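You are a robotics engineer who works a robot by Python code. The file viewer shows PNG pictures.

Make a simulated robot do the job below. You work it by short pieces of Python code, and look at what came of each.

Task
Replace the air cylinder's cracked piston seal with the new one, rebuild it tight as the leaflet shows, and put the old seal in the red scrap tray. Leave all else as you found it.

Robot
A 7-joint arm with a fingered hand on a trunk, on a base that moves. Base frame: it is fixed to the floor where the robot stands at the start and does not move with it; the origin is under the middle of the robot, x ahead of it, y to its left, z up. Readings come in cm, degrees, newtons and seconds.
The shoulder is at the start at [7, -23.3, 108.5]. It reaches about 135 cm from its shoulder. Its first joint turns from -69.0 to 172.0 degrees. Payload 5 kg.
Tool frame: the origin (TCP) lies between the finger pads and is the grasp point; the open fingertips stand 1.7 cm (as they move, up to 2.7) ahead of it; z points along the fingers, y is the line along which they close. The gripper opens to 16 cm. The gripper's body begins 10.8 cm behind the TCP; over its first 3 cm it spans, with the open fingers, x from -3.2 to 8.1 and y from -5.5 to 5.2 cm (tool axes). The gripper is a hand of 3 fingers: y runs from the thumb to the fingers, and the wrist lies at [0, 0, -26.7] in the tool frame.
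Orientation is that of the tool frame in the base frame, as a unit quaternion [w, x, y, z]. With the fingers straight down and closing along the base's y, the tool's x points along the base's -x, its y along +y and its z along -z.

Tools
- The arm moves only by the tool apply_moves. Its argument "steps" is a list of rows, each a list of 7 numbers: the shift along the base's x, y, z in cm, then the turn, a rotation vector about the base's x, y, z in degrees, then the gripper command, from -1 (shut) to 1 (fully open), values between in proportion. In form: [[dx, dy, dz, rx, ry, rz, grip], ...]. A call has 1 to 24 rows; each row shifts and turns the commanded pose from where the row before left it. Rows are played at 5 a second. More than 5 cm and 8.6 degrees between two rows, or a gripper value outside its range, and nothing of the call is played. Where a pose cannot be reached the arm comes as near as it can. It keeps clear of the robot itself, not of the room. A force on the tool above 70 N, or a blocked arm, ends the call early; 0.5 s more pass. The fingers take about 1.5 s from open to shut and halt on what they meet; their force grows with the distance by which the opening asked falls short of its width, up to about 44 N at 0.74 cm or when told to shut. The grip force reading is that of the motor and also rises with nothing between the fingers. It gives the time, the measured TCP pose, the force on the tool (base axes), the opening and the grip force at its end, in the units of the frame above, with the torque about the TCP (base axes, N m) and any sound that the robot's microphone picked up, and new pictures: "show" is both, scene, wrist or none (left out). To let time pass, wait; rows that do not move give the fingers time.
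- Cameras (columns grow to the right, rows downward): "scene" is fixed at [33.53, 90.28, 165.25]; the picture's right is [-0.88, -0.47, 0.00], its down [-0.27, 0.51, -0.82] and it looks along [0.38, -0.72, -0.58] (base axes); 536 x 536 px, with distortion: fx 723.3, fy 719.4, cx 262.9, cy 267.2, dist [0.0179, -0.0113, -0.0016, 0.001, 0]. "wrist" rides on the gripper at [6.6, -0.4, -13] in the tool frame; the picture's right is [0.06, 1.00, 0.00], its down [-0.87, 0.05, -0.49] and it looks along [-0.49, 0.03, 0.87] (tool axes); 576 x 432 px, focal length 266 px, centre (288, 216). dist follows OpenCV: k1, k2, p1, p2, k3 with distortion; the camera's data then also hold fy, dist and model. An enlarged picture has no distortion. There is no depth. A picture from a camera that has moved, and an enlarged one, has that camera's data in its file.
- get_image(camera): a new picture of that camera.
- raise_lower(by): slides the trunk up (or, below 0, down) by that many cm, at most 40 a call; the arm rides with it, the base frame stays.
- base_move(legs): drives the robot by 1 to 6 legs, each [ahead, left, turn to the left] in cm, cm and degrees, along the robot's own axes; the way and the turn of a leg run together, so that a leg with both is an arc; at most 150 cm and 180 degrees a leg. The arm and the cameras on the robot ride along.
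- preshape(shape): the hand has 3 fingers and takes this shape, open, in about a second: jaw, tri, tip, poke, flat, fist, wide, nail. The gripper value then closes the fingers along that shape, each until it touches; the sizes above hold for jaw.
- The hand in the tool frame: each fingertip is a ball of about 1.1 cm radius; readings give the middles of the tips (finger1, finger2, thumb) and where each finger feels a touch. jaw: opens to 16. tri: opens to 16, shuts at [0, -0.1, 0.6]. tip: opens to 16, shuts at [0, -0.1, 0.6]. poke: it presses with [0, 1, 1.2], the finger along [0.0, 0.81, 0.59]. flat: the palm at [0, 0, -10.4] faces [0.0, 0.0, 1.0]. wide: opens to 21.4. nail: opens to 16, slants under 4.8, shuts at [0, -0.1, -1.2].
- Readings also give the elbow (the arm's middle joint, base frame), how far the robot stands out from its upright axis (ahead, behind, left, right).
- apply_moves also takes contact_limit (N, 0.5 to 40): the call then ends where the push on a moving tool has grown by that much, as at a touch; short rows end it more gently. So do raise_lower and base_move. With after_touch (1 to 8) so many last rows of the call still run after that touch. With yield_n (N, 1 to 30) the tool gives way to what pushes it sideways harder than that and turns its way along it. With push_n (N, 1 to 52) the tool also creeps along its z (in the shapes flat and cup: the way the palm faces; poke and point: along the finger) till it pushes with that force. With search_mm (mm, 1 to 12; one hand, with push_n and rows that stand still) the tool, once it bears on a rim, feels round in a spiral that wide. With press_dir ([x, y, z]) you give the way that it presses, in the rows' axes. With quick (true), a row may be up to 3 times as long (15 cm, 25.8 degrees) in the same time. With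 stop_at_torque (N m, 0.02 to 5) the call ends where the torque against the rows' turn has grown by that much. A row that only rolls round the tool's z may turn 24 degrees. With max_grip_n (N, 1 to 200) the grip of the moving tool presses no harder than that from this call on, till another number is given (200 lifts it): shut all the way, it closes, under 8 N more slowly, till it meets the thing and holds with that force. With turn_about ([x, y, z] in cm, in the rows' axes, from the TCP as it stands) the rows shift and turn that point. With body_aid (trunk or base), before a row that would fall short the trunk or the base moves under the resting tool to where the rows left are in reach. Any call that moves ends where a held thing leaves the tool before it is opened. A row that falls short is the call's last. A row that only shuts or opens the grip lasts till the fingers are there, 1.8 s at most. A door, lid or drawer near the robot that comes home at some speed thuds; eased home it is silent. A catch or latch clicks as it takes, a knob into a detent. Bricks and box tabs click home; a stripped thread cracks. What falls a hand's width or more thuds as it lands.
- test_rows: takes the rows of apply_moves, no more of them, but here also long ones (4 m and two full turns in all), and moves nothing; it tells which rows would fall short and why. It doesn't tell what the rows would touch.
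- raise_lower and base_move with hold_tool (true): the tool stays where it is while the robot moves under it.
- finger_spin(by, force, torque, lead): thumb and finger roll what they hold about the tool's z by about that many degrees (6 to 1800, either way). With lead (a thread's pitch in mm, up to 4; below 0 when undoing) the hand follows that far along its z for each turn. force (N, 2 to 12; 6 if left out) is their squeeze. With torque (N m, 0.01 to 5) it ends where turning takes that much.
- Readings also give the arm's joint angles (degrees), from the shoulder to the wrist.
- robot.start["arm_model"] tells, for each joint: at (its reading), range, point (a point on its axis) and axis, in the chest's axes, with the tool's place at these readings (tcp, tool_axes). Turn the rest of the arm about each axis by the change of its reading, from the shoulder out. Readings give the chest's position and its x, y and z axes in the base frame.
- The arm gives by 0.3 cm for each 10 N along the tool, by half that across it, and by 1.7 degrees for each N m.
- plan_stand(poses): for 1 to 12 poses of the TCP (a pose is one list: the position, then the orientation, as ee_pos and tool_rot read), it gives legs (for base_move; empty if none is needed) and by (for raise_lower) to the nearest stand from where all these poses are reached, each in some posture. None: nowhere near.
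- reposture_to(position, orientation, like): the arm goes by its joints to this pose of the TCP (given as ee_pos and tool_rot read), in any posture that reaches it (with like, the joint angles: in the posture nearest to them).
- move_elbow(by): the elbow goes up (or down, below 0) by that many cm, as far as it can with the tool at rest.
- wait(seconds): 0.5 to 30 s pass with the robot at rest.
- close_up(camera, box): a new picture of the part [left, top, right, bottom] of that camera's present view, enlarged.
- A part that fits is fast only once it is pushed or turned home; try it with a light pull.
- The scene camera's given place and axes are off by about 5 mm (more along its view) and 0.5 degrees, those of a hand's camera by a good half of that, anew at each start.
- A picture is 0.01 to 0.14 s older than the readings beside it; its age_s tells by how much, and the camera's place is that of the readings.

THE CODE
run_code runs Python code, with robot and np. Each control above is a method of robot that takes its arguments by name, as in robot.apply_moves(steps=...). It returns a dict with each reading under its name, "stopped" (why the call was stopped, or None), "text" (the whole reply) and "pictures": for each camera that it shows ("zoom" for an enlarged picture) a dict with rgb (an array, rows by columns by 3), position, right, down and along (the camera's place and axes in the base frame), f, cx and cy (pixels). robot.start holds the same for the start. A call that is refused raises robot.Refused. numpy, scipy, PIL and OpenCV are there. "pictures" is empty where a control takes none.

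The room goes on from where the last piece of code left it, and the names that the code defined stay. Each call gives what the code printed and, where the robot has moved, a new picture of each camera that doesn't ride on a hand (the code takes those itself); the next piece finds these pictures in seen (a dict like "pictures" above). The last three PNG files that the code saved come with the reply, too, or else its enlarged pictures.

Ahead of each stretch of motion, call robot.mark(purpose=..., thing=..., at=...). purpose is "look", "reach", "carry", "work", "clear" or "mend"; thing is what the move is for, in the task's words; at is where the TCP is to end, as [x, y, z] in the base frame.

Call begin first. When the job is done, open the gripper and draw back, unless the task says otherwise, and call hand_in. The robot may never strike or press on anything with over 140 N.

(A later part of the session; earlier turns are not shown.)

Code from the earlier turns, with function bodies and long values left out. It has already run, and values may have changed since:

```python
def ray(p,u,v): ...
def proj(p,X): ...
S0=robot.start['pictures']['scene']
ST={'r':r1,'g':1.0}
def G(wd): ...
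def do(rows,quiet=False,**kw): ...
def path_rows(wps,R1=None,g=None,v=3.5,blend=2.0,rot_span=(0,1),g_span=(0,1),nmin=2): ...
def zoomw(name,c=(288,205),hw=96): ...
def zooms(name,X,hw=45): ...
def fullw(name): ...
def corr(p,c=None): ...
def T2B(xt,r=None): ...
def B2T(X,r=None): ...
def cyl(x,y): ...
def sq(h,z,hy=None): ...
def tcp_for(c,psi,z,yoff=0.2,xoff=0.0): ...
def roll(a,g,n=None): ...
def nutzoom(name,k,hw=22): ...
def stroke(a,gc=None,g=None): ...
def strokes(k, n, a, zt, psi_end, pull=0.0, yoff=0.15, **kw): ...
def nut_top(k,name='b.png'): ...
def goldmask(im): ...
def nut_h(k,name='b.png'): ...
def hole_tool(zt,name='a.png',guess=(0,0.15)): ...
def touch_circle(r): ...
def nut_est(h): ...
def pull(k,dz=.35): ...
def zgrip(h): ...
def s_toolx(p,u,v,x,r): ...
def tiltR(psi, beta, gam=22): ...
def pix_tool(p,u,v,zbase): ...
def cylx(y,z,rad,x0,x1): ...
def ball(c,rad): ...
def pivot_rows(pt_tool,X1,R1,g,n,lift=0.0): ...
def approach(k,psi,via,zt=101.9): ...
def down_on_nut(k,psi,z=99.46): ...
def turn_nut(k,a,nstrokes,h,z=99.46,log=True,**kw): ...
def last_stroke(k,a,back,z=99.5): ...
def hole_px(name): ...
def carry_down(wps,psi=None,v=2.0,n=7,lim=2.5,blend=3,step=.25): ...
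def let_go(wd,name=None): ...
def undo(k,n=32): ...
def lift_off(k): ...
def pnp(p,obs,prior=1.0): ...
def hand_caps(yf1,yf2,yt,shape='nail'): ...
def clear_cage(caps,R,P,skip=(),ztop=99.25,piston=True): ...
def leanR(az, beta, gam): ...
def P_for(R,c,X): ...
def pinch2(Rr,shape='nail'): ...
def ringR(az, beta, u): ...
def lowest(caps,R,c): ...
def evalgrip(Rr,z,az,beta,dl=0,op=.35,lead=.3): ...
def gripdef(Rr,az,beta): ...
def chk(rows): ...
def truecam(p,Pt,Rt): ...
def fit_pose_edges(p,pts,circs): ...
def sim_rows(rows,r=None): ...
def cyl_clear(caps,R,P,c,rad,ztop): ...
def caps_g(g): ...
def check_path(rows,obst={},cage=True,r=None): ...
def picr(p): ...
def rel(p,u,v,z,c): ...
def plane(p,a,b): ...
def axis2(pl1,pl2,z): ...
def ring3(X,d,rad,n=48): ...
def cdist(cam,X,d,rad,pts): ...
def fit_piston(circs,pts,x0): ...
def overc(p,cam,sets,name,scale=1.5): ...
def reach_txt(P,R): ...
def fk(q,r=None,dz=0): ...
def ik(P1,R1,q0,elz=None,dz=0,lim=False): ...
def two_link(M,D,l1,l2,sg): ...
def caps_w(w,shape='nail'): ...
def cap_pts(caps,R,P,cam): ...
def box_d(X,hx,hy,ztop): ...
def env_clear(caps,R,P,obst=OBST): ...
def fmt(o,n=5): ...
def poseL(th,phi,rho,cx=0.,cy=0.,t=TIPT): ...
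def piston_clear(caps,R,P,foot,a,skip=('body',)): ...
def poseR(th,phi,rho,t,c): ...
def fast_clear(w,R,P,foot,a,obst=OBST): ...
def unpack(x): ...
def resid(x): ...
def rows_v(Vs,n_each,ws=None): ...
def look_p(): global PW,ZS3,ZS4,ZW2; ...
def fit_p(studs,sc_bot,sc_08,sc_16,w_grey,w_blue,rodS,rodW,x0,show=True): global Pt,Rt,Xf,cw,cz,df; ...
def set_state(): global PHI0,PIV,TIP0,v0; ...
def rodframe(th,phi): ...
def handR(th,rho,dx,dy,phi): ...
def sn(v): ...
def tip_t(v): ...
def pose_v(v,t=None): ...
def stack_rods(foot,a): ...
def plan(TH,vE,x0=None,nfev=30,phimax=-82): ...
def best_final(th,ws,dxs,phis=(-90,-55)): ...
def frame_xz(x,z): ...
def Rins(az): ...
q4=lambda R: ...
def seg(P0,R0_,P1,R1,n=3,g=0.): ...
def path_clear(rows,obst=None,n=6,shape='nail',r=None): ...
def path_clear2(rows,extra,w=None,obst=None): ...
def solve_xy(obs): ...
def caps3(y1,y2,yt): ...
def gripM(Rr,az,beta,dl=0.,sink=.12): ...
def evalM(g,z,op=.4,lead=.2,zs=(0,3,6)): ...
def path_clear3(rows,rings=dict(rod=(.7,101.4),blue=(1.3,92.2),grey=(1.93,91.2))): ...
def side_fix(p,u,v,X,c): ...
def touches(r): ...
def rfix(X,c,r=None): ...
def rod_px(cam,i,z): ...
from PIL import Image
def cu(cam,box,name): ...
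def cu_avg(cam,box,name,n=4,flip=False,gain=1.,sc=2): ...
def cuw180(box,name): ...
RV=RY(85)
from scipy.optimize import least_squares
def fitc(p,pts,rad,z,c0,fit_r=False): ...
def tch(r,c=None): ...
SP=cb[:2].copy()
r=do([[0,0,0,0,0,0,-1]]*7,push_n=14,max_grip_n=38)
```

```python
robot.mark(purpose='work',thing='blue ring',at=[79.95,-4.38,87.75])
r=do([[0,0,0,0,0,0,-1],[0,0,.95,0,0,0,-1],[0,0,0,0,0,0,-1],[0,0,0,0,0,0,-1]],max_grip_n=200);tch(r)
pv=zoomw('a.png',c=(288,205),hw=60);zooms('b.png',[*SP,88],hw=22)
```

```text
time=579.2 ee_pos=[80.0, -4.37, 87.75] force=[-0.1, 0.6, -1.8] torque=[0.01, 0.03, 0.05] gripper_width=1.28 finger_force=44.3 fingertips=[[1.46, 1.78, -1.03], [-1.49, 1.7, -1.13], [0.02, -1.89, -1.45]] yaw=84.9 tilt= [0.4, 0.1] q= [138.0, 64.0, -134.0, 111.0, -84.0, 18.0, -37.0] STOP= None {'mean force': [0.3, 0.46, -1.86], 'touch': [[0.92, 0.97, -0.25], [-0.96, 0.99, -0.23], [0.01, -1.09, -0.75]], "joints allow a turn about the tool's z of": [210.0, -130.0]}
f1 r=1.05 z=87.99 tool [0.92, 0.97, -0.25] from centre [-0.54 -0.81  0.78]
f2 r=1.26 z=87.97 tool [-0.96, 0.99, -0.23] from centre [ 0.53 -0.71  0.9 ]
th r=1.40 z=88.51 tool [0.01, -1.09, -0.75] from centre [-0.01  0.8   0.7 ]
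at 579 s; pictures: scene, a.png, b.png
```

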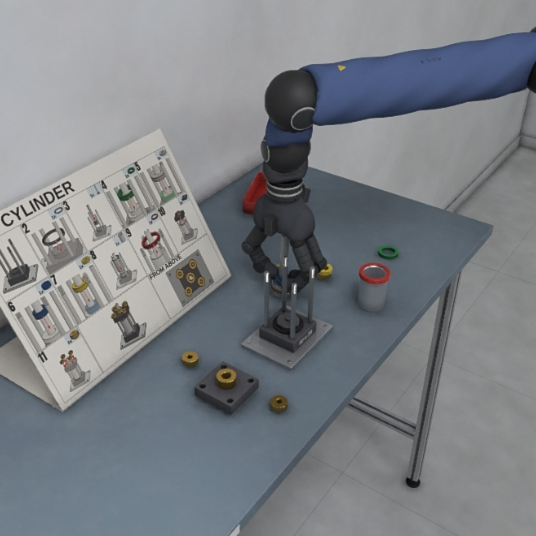

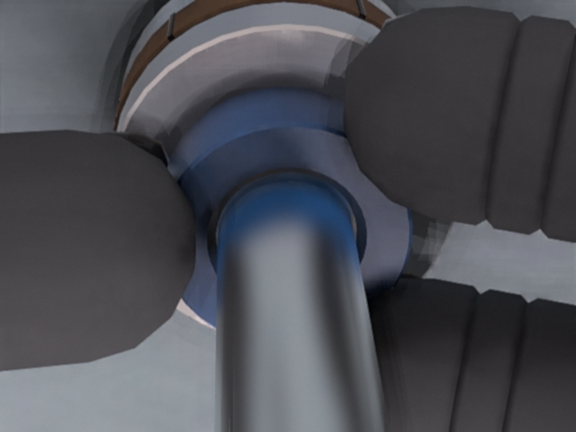

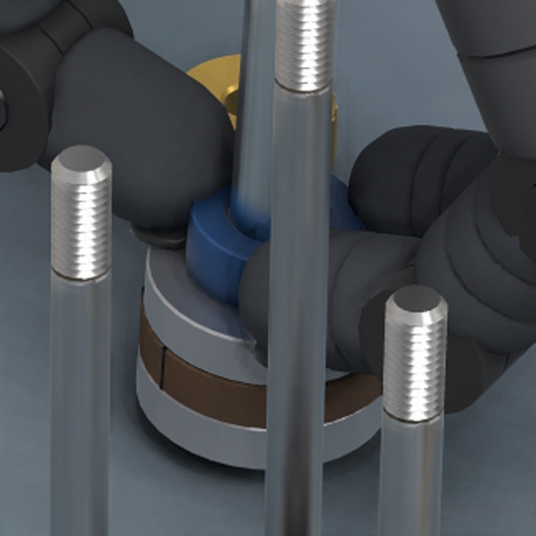

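```python
c=proj(S0,[81.0,-4.5,88.2])[0];cu_avg('scene',[int(c[0]-12),int(c[1]-12),int(c[0]+12),int(c[1]+12)],'l1.png',gain=1.6,n=6)
cu_avg('wrist',[240,170,312,224],'l2.png',gain=1.8,n=4)
cu_avg('wrist',[290,170,362,224],'l3.png',gain=1.8,n=4)
```

```text
at 579 s; pictures: l1.png, l2.png, l3.png
```

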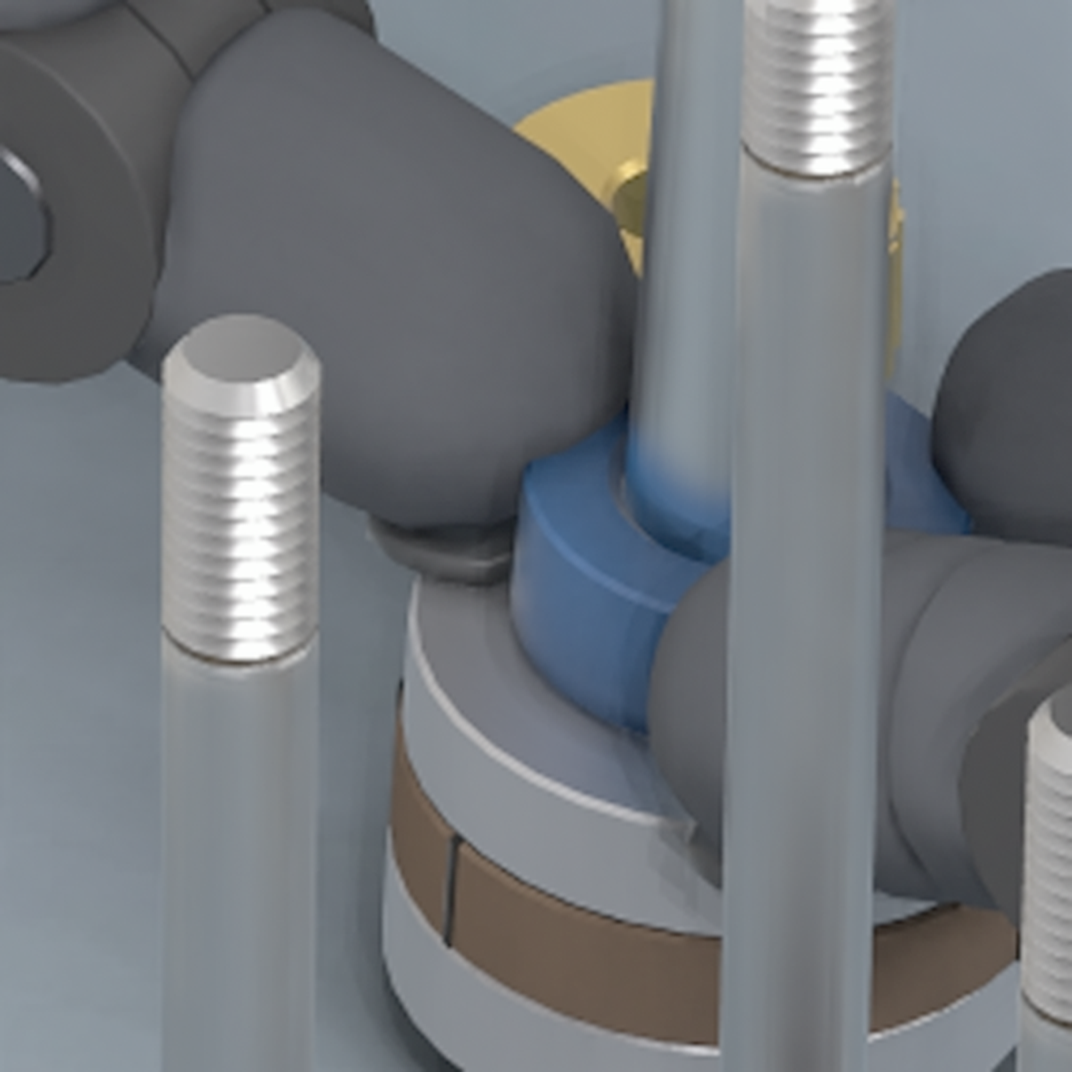

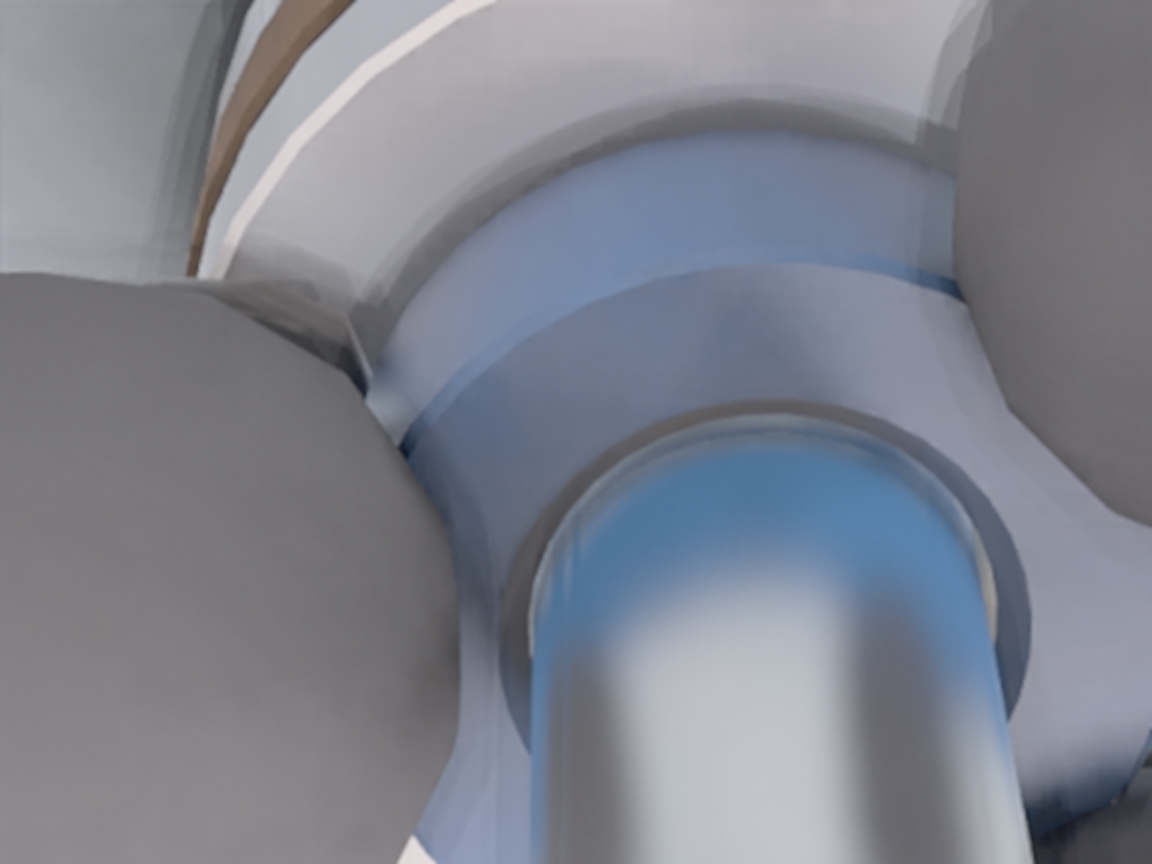

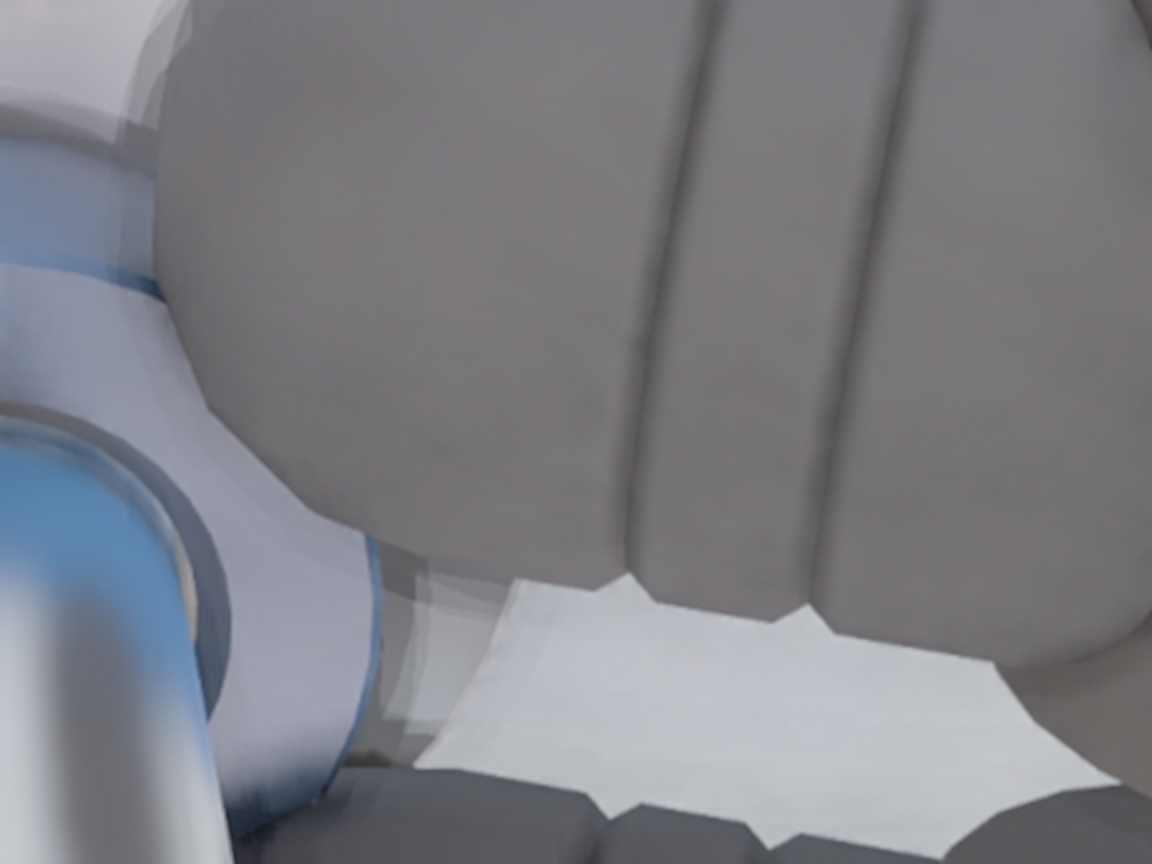

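```python
cu_avg('scene',[12,290,72,350],'l1.png',gain=1.2,n=4)
cu_avg('scene',[105,145,185,225],'l2.png',gain=1.2,n=4)
cu_avg('scene',[72,185,132,245],'l3.png',gain=1.2,n=4)
```

```text
at 579 s; pictures: l1.png, l2.png, l3.png
```

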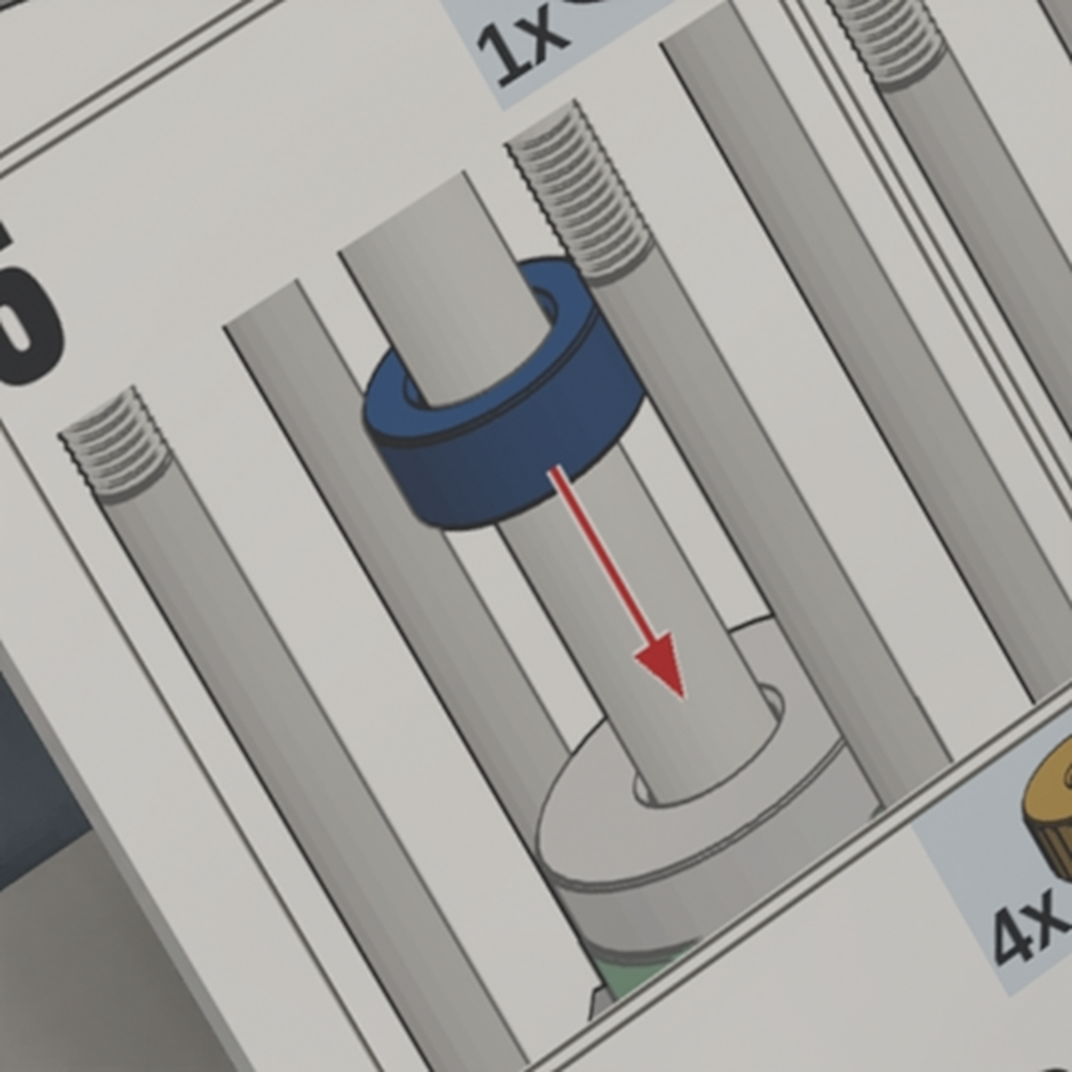

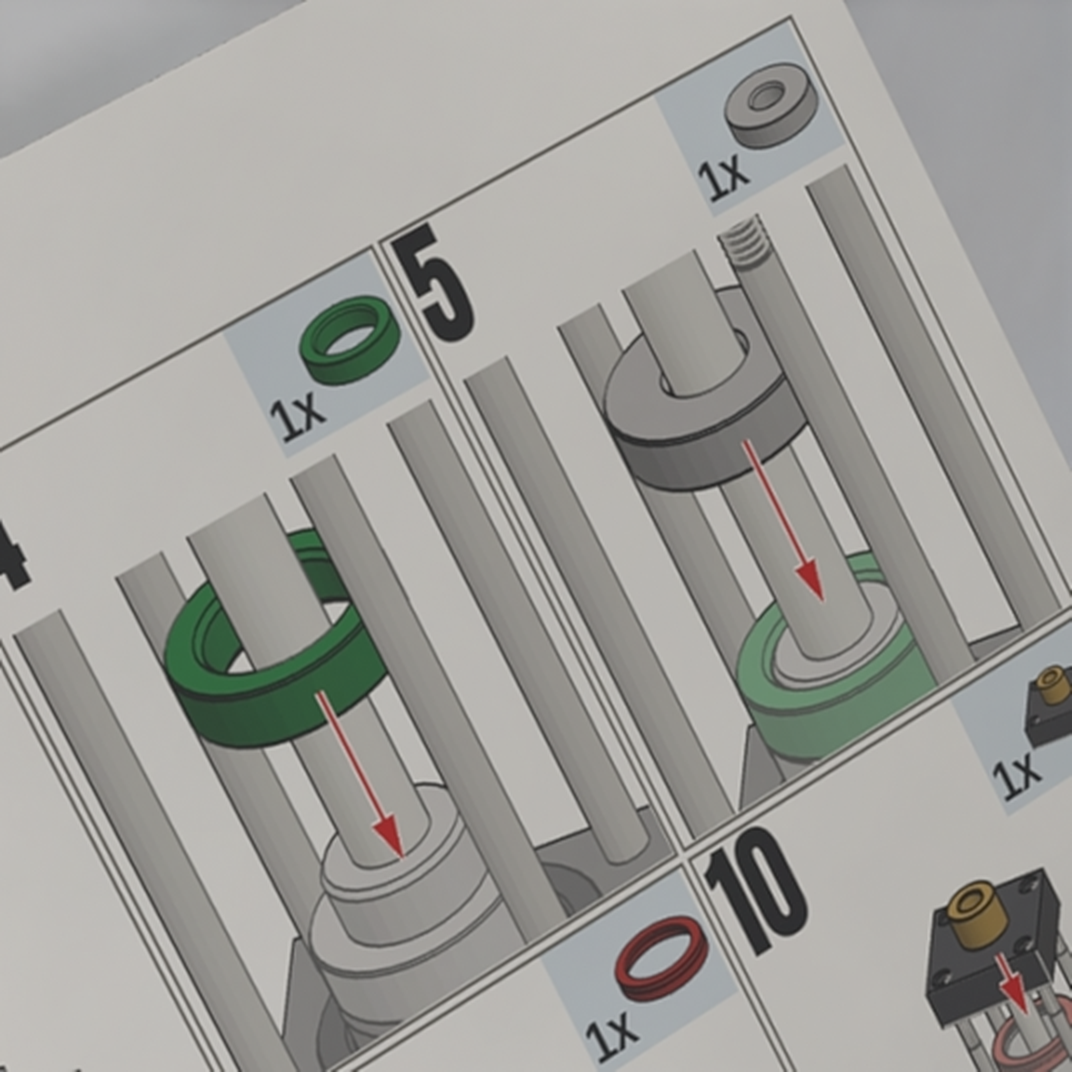

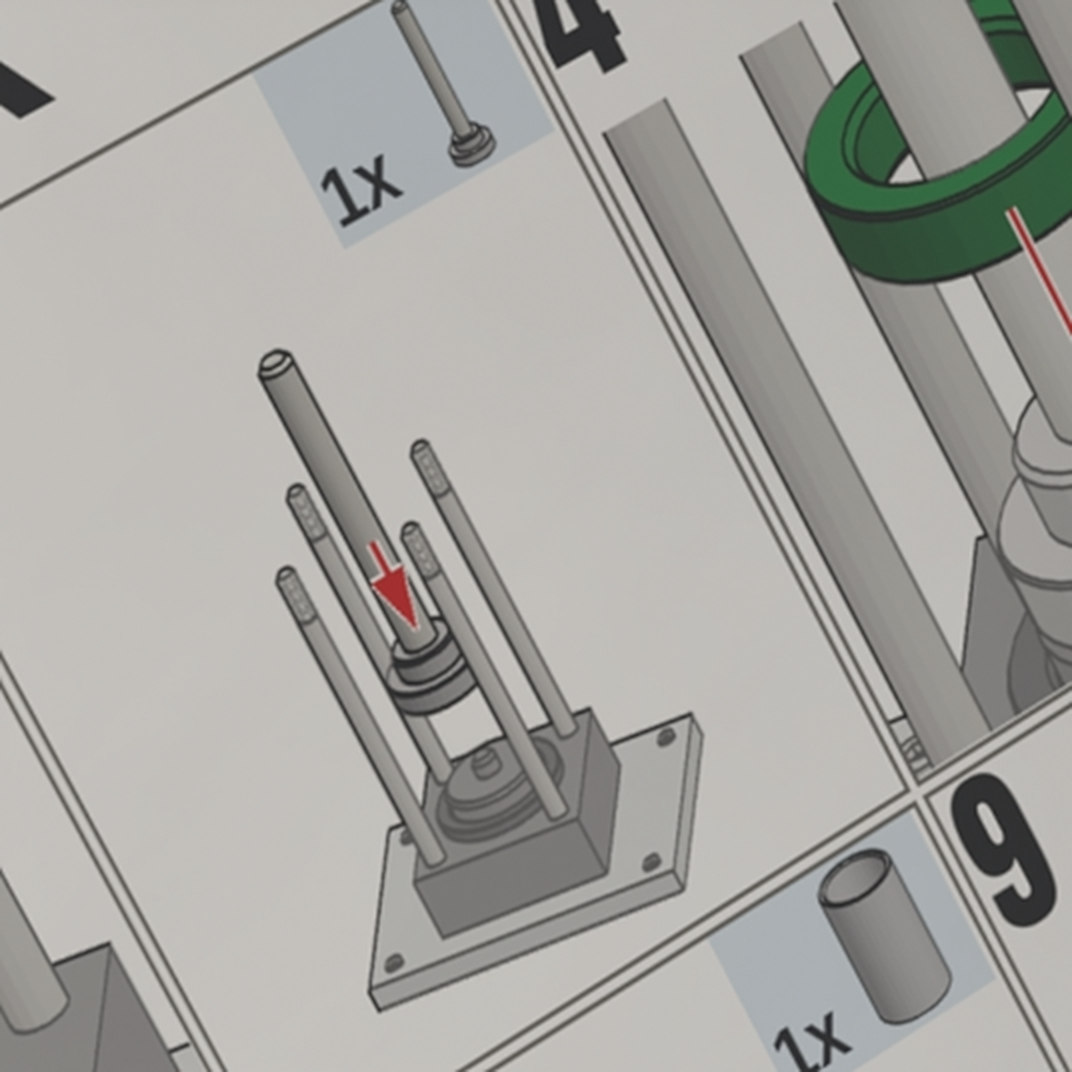

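```python
Pt=[75.45,-3.25,87.45]
robot.mark(purpose='carry',thing='piston with blue ring',at=Pt)
rows=path_rows([[77.6,-3.9,87.72],Pt],RV,-1,v=1.2)
w={}
for P,R,g in sim_rows(rows+[[.1,.9,0,0,0,0,-1]]):
    for k,x in env_clear(caps_w(1.4),R,P).items():
        if x[0]<w.get(k,(9,))[0]: w[k]=x
print(fmt(w,7))
if min(v[0] for v in w.values())>.3 and chk(rows):
    r=do(rows);tch(r,T2B([0,.1,0])[:2])
    pv=zoomw('a.png',c=(288,225),hw=96);zooms('b.png',[75.3,-3,88],hw=30)
```

```text
plate:f2n=1.98 D:box=2.06 block:f2d=2.35 table:f1n=2.50 A:f2p=2.58 tube:f1p=2.65 nutD:td=3.63
time=580.9 ee_pos=[75.35, -3.4, 87.41] force=[-0.4, -0.4, -2.1] torque=[-0.02, -0.03, -0.01] gripper_width=1.27 finger_force=43.9 fingertips=[[1.46, 1.78, -1.03], [-1.49, 1.7, -1.13], [0.02, -1.89, -1.45]] yaw=85.0 tilt= [-0.2, 0.2] q= [142.0, 66.0, -136.0, 118.0, -84.0, 18.0, -33.0] STOP= None {'touch': [[0.89, 0.99, -0.23], [-0.89, 1.0, -0.27], [-0.02, -1.17, -0.6]], "joints allow a turn about the tool's z of": [200.0, -140.0]}
f1 r=1.26 z=87.64 tool [0.89, 0.99, -0.23] from centre [-0.57 -0.79  0.8 ]
f2 r=1.26 z=87.69 tool [-0.89, 1.0, -0.27] from centre [ 0.6  -0.7   0.86]
th r=1.27 z=88.01 tool [-0.02, -1.17, -0.6] from centre [-0.04  0.72  0.85]
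at 581 s; pictures: scene, a.png, b.png
```

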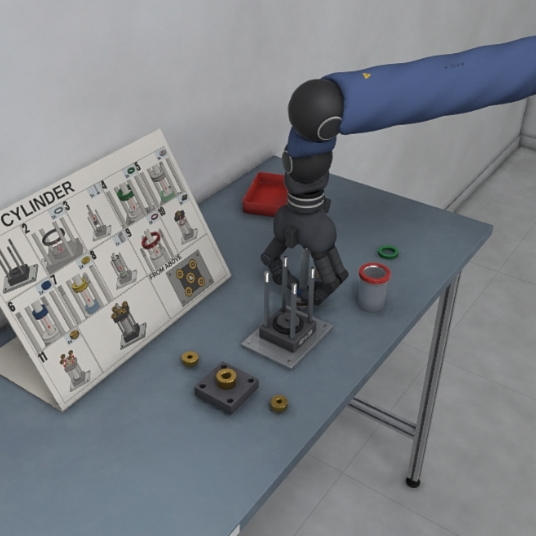

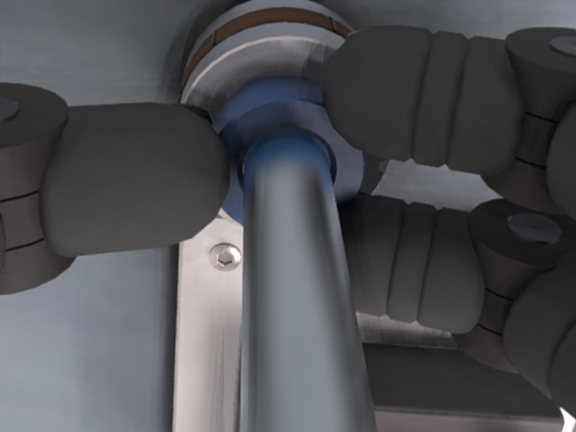

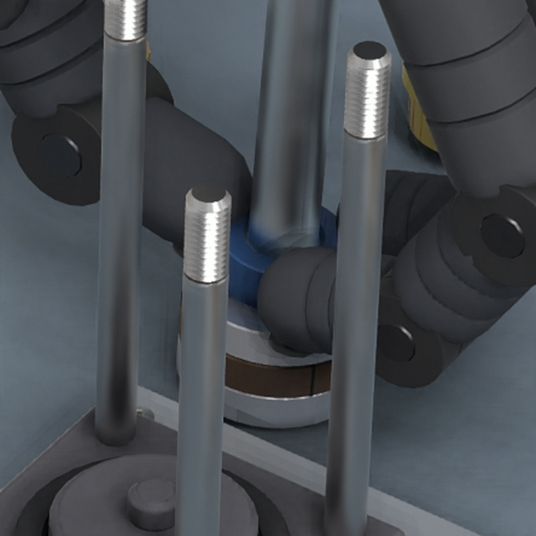

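```python
robot.mark(purpose='work',thing='blue ring',at=[75.5,-2.3,87.3])
r=do([[.03,.3,-.13,0,0,0,-1]]+[[.035,.32,0,0,0,0,-1]]*5,contact_limit=25);tch(r,T2B([0,.1,0])[:2])
print(r['text'][:300])
pv=zoomw('a.png',c=(288,205),hw=60);zooms('b.png',[75.4,-2.6,88],hw=22)
```

```text
time=582.9 ee_pos=[75.57, -1.98, 87.69] force=[0.8, 0.3, 2.4] torque=[0.08, 0.02, 0.03] gripper_width=0.33 finger_force=44.2 fingertips=[[1.56, 1.29, -1.33], [-1.45, 0.59, -1.5], [-0.05, -1.26, -1.52]] yaw=84.9 tilt= [-0.7, -0.3] q= [141.0, 64.0, -136.0, 118.0, -83.0, 19.0, -31.0] STOP= stopped in row 6: the force on the tool changed by as much as was asked; the commanded pose now lies on the row's line, as far along as the tool got {'touch': [[1.03, 0.91, -0.94], [-1.0, 0.49, -0.64], [-0.05, -0.74, -1.11]], "joints allow a turn about the tool's z of": [200.0, -140.0], 'stopped in row 6': "the force on the tool changed by as much as was asked; the commanded pose now lies on the row's line, as far along as the tool got"}
f1 r=1.30 z=88.65 tool [1.03, 0.91, -0.94] from centre [-0.53 -0.38  0.39]
f2 r=1.07 z=88.33 tool [-1.0, 0.49, -0.64] from centre [ 0.45 -0.1   0.86]
th r=0.85 z=88.79 tool [-0.05, -0.74, -1.11] from centre [0.   0.52 0.41]
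time: 582.9
ee_pos: [75.57, -1.98, 87.69]
tool_rot: [-0.006, -0.675, 0.738, 0.002]
force: [0.8, 0.3, 2.4]
torque: [0.08, 0.02, 0.03]
gripper_width: 0.33
finger_force: 44.2
shape: nail
fingertips: [[1.56, 1.29, -1.33], [-1.45, 0.59, -1.5], [-0.05, -1.26, -1.52]]
touch: [[1.03, 0.91, -0.94], [-1.0, 0.
at 583 s; pictures: scene, a.png, b.png
```

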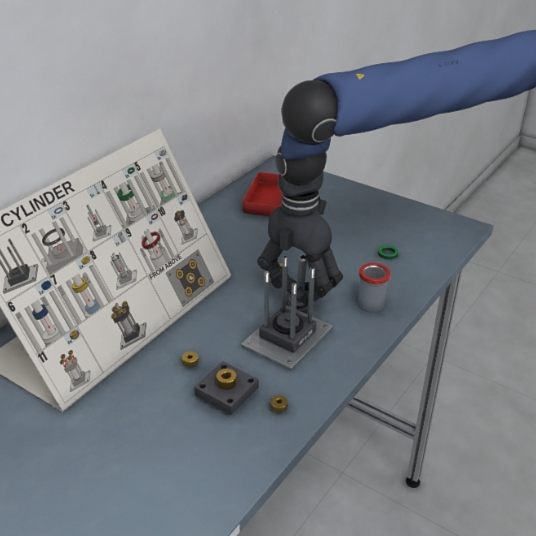

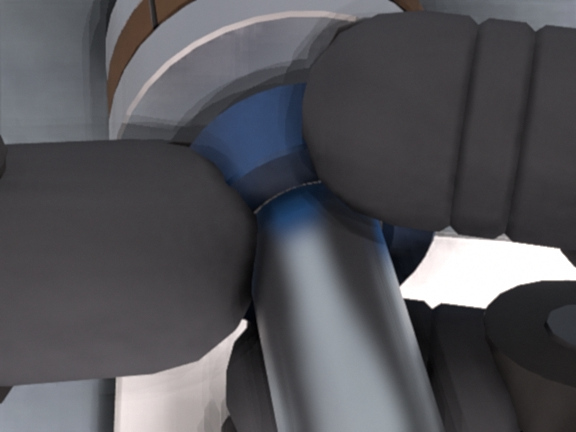

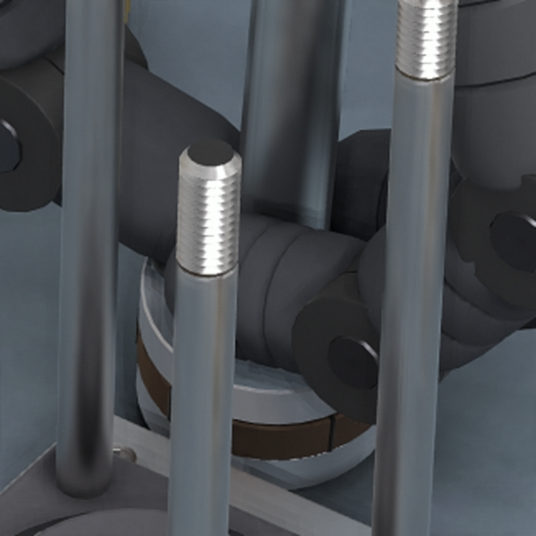

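```python
pw=fullw('a.png');Image.open('a.png').resize((1152,864),Image.LANCZOS).save('a.png')
pz=cu_avg('wrist',[245,140,341,212],'l2.png',gain=1.6,n=3);pz['r']=ST['r']
ps=zooms('b.png',[75.4,-2.3,92],hw=45);Image.open('b.png').resize((1072,1072),Image.LANCZOS).save('b.png')
```

```text
at 583 s; pictures: a.png, l2.png, b.png
```

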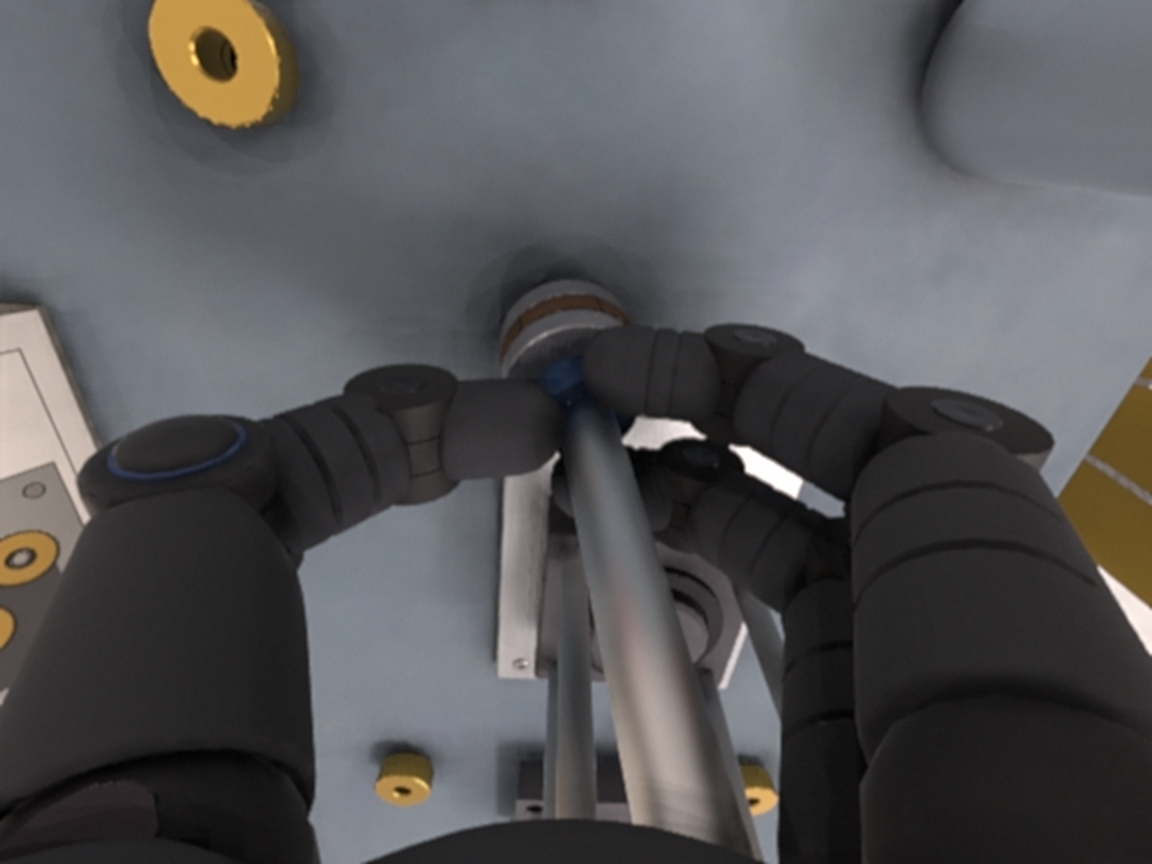

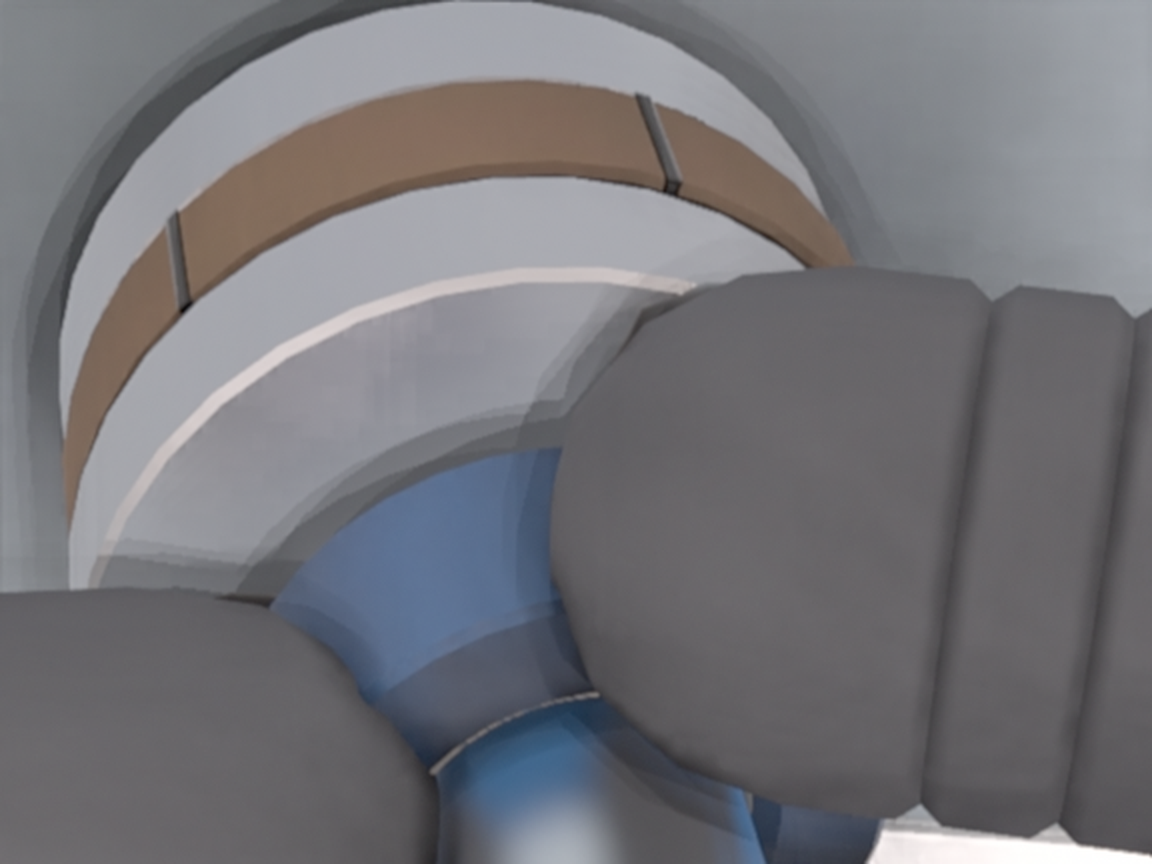

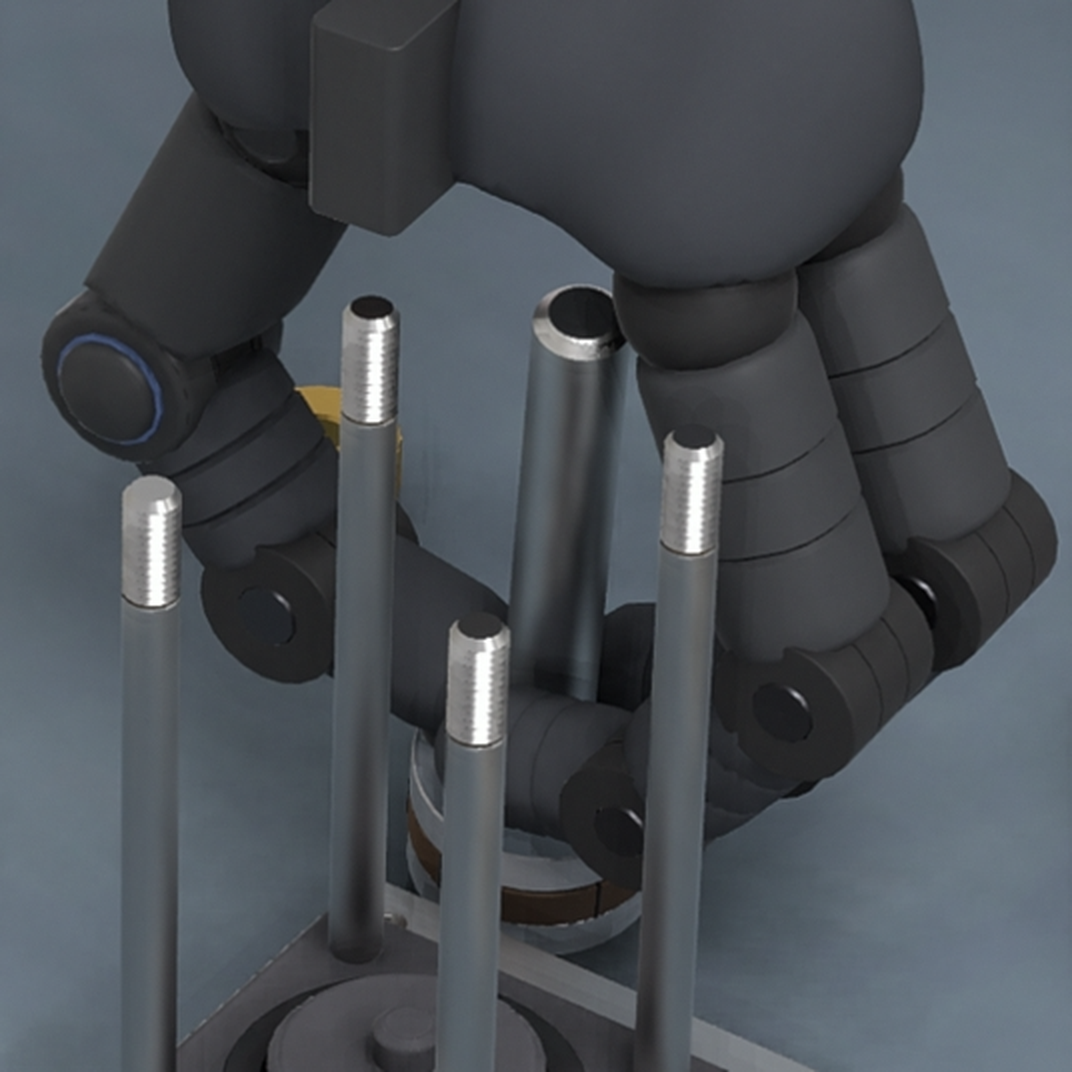

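```python
X0=T2B([.1,.3,-1.4]);o,d=ray(corr(ps),582/2,313/2)
for Lr in (8.5,8.8):
    b=np.dot(o-X0,d);cq=np.dot(o-X0,o-X0)-Lr**2;t=-b-np.sqrt(b*b-cq);Xt=o+t*d;ax=(Xt-X0)/Lr
    foot=Xt-12.57*ax;print(Xt.round(2),ax.round(3),'tilt',np.degrees(np.arccos(ax[2])).round(1),'foot',foot.round(2),'lowest rim z',(foot[2]-1.925*np.sqrt(1-ax[2]**2)).round(2),'tip in tool',B2T(Xt).round(2))
q=corr(pz);overc(pz,q,[ring3(foot,ax,1.925,80),ring3(foot+2.4*ax,ax,1.925,80),ring3(foot+3.4*ax,ax,1.3,60)],'a.png',scale=2)
```

```text
[74.   -0.34 97.32] [-0.151  0.201  0.968] tilt 14.5 foot [75.89 -2.86 85.15] lowest rim z 84.67 tip in tool [-1.43  1.82 -9.62]
[ 7.386e+01 -4.000e-02  9.755e+01] [-0.161  0.228  0.96 ] tilt 16.2 foot [75.88 -2.9  85.47] lowest rim z 84.94 tip in tool [-1.72  1.98 -9.84]
at 583 s; pictures: a.png
```

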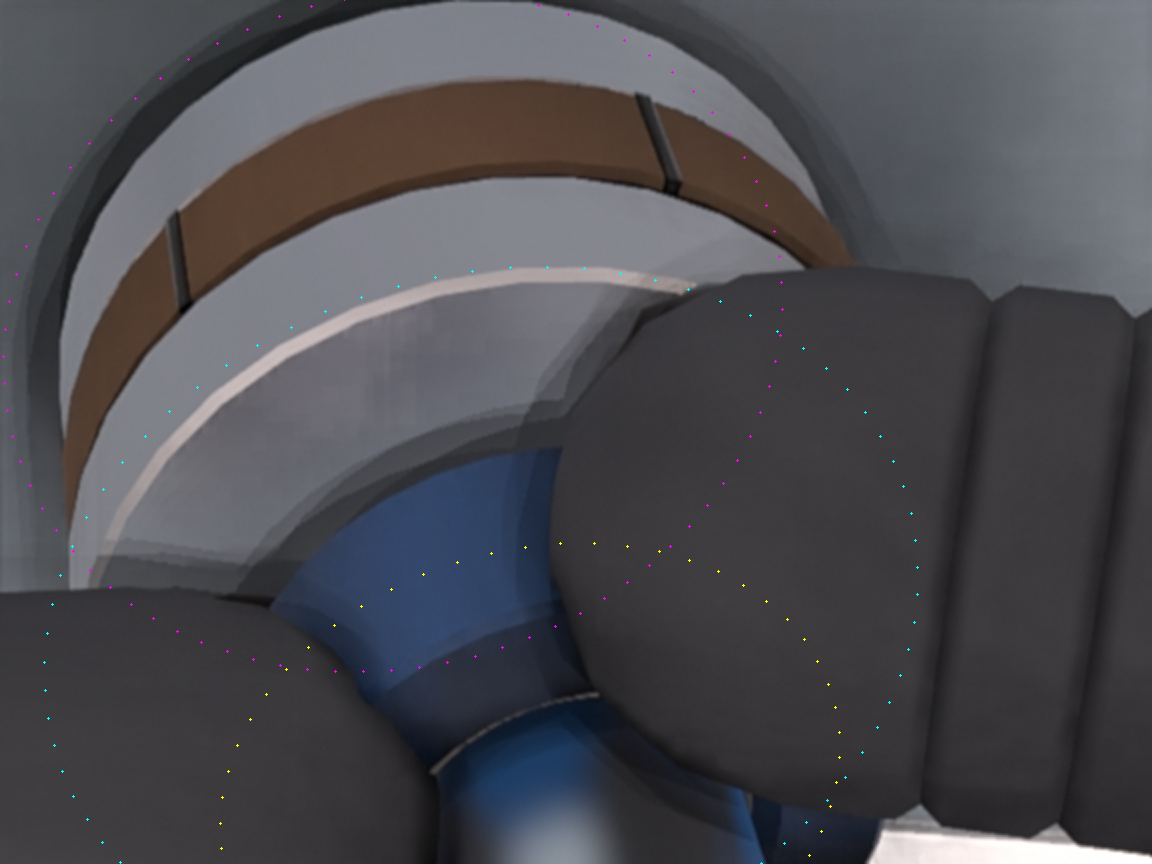

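```python
qw=corr(pw);qz=corr(pz)
def pdist(q,X,pts):
    U=proj(q,X);return np.array([np.linalg.norm(U-p_,axis=1).min() for p_ in pts])
H=lambda L:np.array(L,float)/2-.25
fl_b=H([(500,1),(400,14),(300,48),(200,110),(120,200),(75,280),(600,12),(700,60),(790,160)])
fl_t=H([(520,79),(420,90),(300,130),(200,195),(120,290),(640,93),(740,138),(820,205)])
gr_t=H([(560,266),(450,277),(350,307),(250,365),(170,440),(110,520),(660,276)])
bl_b=H([(550,448),(480,458),(400,493),(330,543),(275,603)])
bl_t=H([(555,608),(480,630),(420,665),(385,700),(878,825),(868,860)])
rodL=H([(565,470),(590,620),(628,815)]);rodR=H([(622,440),(680,615),(745,790)])
def axv(a): v=np.array([a[0],a[1],1.]);return v/np.linalg.norm(v)
def rod_res(f,ax):
    out=[]
    for p_ in np.r_[rodL,rodR]:
        o,d=ray(qw,*p_);n=np.cross(d,ax);n/=np.linalg.norm(n);out.append(abs(np.dot(o-f,n))-.7)
    return np.array(out)*60
def res(a):
    f=a[:3];ax=axv(a[3:5])
    return np.r_[pdist(qz,ring3(f+.03*ax,ax,1.925,1440),fl_b),pdist(qz,ring3(f+.83*ax,ax,1.95,1440),fl_t)*.5,rod_res(f,ax)]
s=least_squares(res,[*foot,-.14,.22],diff_step=1e-4,x_scale=[1,1,1,.1,.1]);f=s.x[:3];ax=axv(s.x[3:]);print(f.round(2),ax.round(3),np.degrees(np.arccos(ax[2])).round(1),s.fun.round(1))
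for nm,pts,rad,h0 in (('grey top',gr_t,1.925,2.37),('blue bottom',bl_b,1.3,2.49),('blue top',bl_t,1.3,3.43)):
    t=least_squares(lambda h:pdist(qz,ring3(f+h[0]*ax,ax,rad,1440),pts),[h0+.1],diff_step=1e-2);print(nm,'nominal',h0,'fit',t.x.round(2),t.fun.round(1))
overc(pz,qz,[ring3(f+.03*ax,ax,1.925,120),ring3(f+2.37*ax,ax,1.925,120),ring3(f+3.43*ax,ax,1.3,90),ring3(f+2.49*ax,ax,1.3,90),ring3(f+3.46*ax,ax,.7,60)],'a.png',scale=2)
```

```text
[75.58 -2.86 85.78] [-0.111  0.164  0.98 ] 11.4 [ 2.4  0.3  1.4  1.3  1.5  1.4  4.4  2.1  4.5  0.9  1.5  1.4  1.3  1.6
  0.2  0.2  0.3  0.8  2.5 -0.2 -3.1 -1.6  4. ]
grey top nominal 2.37 fit [2.49] [1.9 0.4 1.2 1.1 0.8 3.3 3.4]
blue bottom nominal 2.49 fit [2.82] [0.4 1.2 0.8 1.5 0.3]
blue top nominal 3.43 fit [3.9] [ 1.8  2.7  5.9 10.8 19.6 23.5]
at 583 s; pictures: a.png
```

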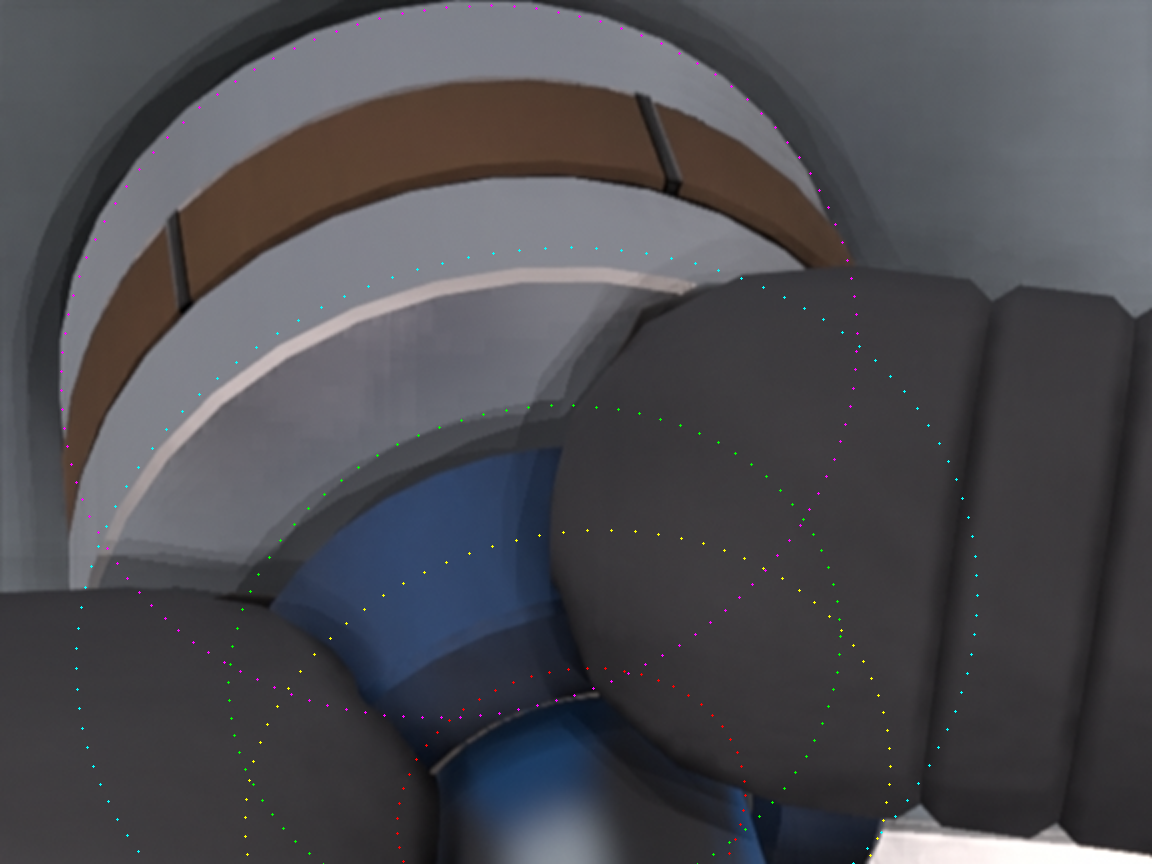

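```python
robot.mark(purpose='mend',thing='piston',at=[75.82,-2.85,87.55])
r=do([[0,0,0,0,0,0,-1],[.07,-.15,0,0,0,0,-1],[.08,-.2,-.03,0,0,0,-1],[.08,-.2,-.04,0,0,0,G(.9)],[.03,-.17,-.04,0,0,0,G(1.5)],[0,-.13,0,0,0,0,G(2.1)],[0,0,0,0,0,0,G(2.5)],[0,0,0,0,0,0,G(2.5)]],max_grip_n=4);tch(r,T2B([0,.1,0])[:2])
pv=zoomw('a.png',c=(288,200),hw=60);Image.open('a.png').resize((1152,864),Image.LANCZOS).save('a.png');zooms('b.png',[75.5,-2.8,90],hw=35)
```

```text
time=585.8 ee_pos=[75.93, -3.15, 87.55] force=[0.2, 0.0, -1.1] torque=[0.02, -0.03, 0.02] gripper_width=2.52 finger_force=0.2 fingertips=[[1.56, 2.27, -1.19], [-1.54, 2.24, -1.17], [-0.07, -2.54, -1.3]] yaw=84.7 tilt= [-0.6, -0.2] q= [141.0, 65.0, -136.0, 117.0, -84.0, 18.0, -32.0] STOP= None {'mean force': [0.09, 0.08, -1.23], 'touch': [[0.9, 1.85, -0.26], None, None], "joints allow a turn about the tool's z of": [200.0, -140.0]}
f1 r=1.96 z=87.83 tool [0.9, 1.85, -0.26] from centre [-0.66 -0.42  0.93]
at 586 s; pictures: scene, a.png, b.png
```

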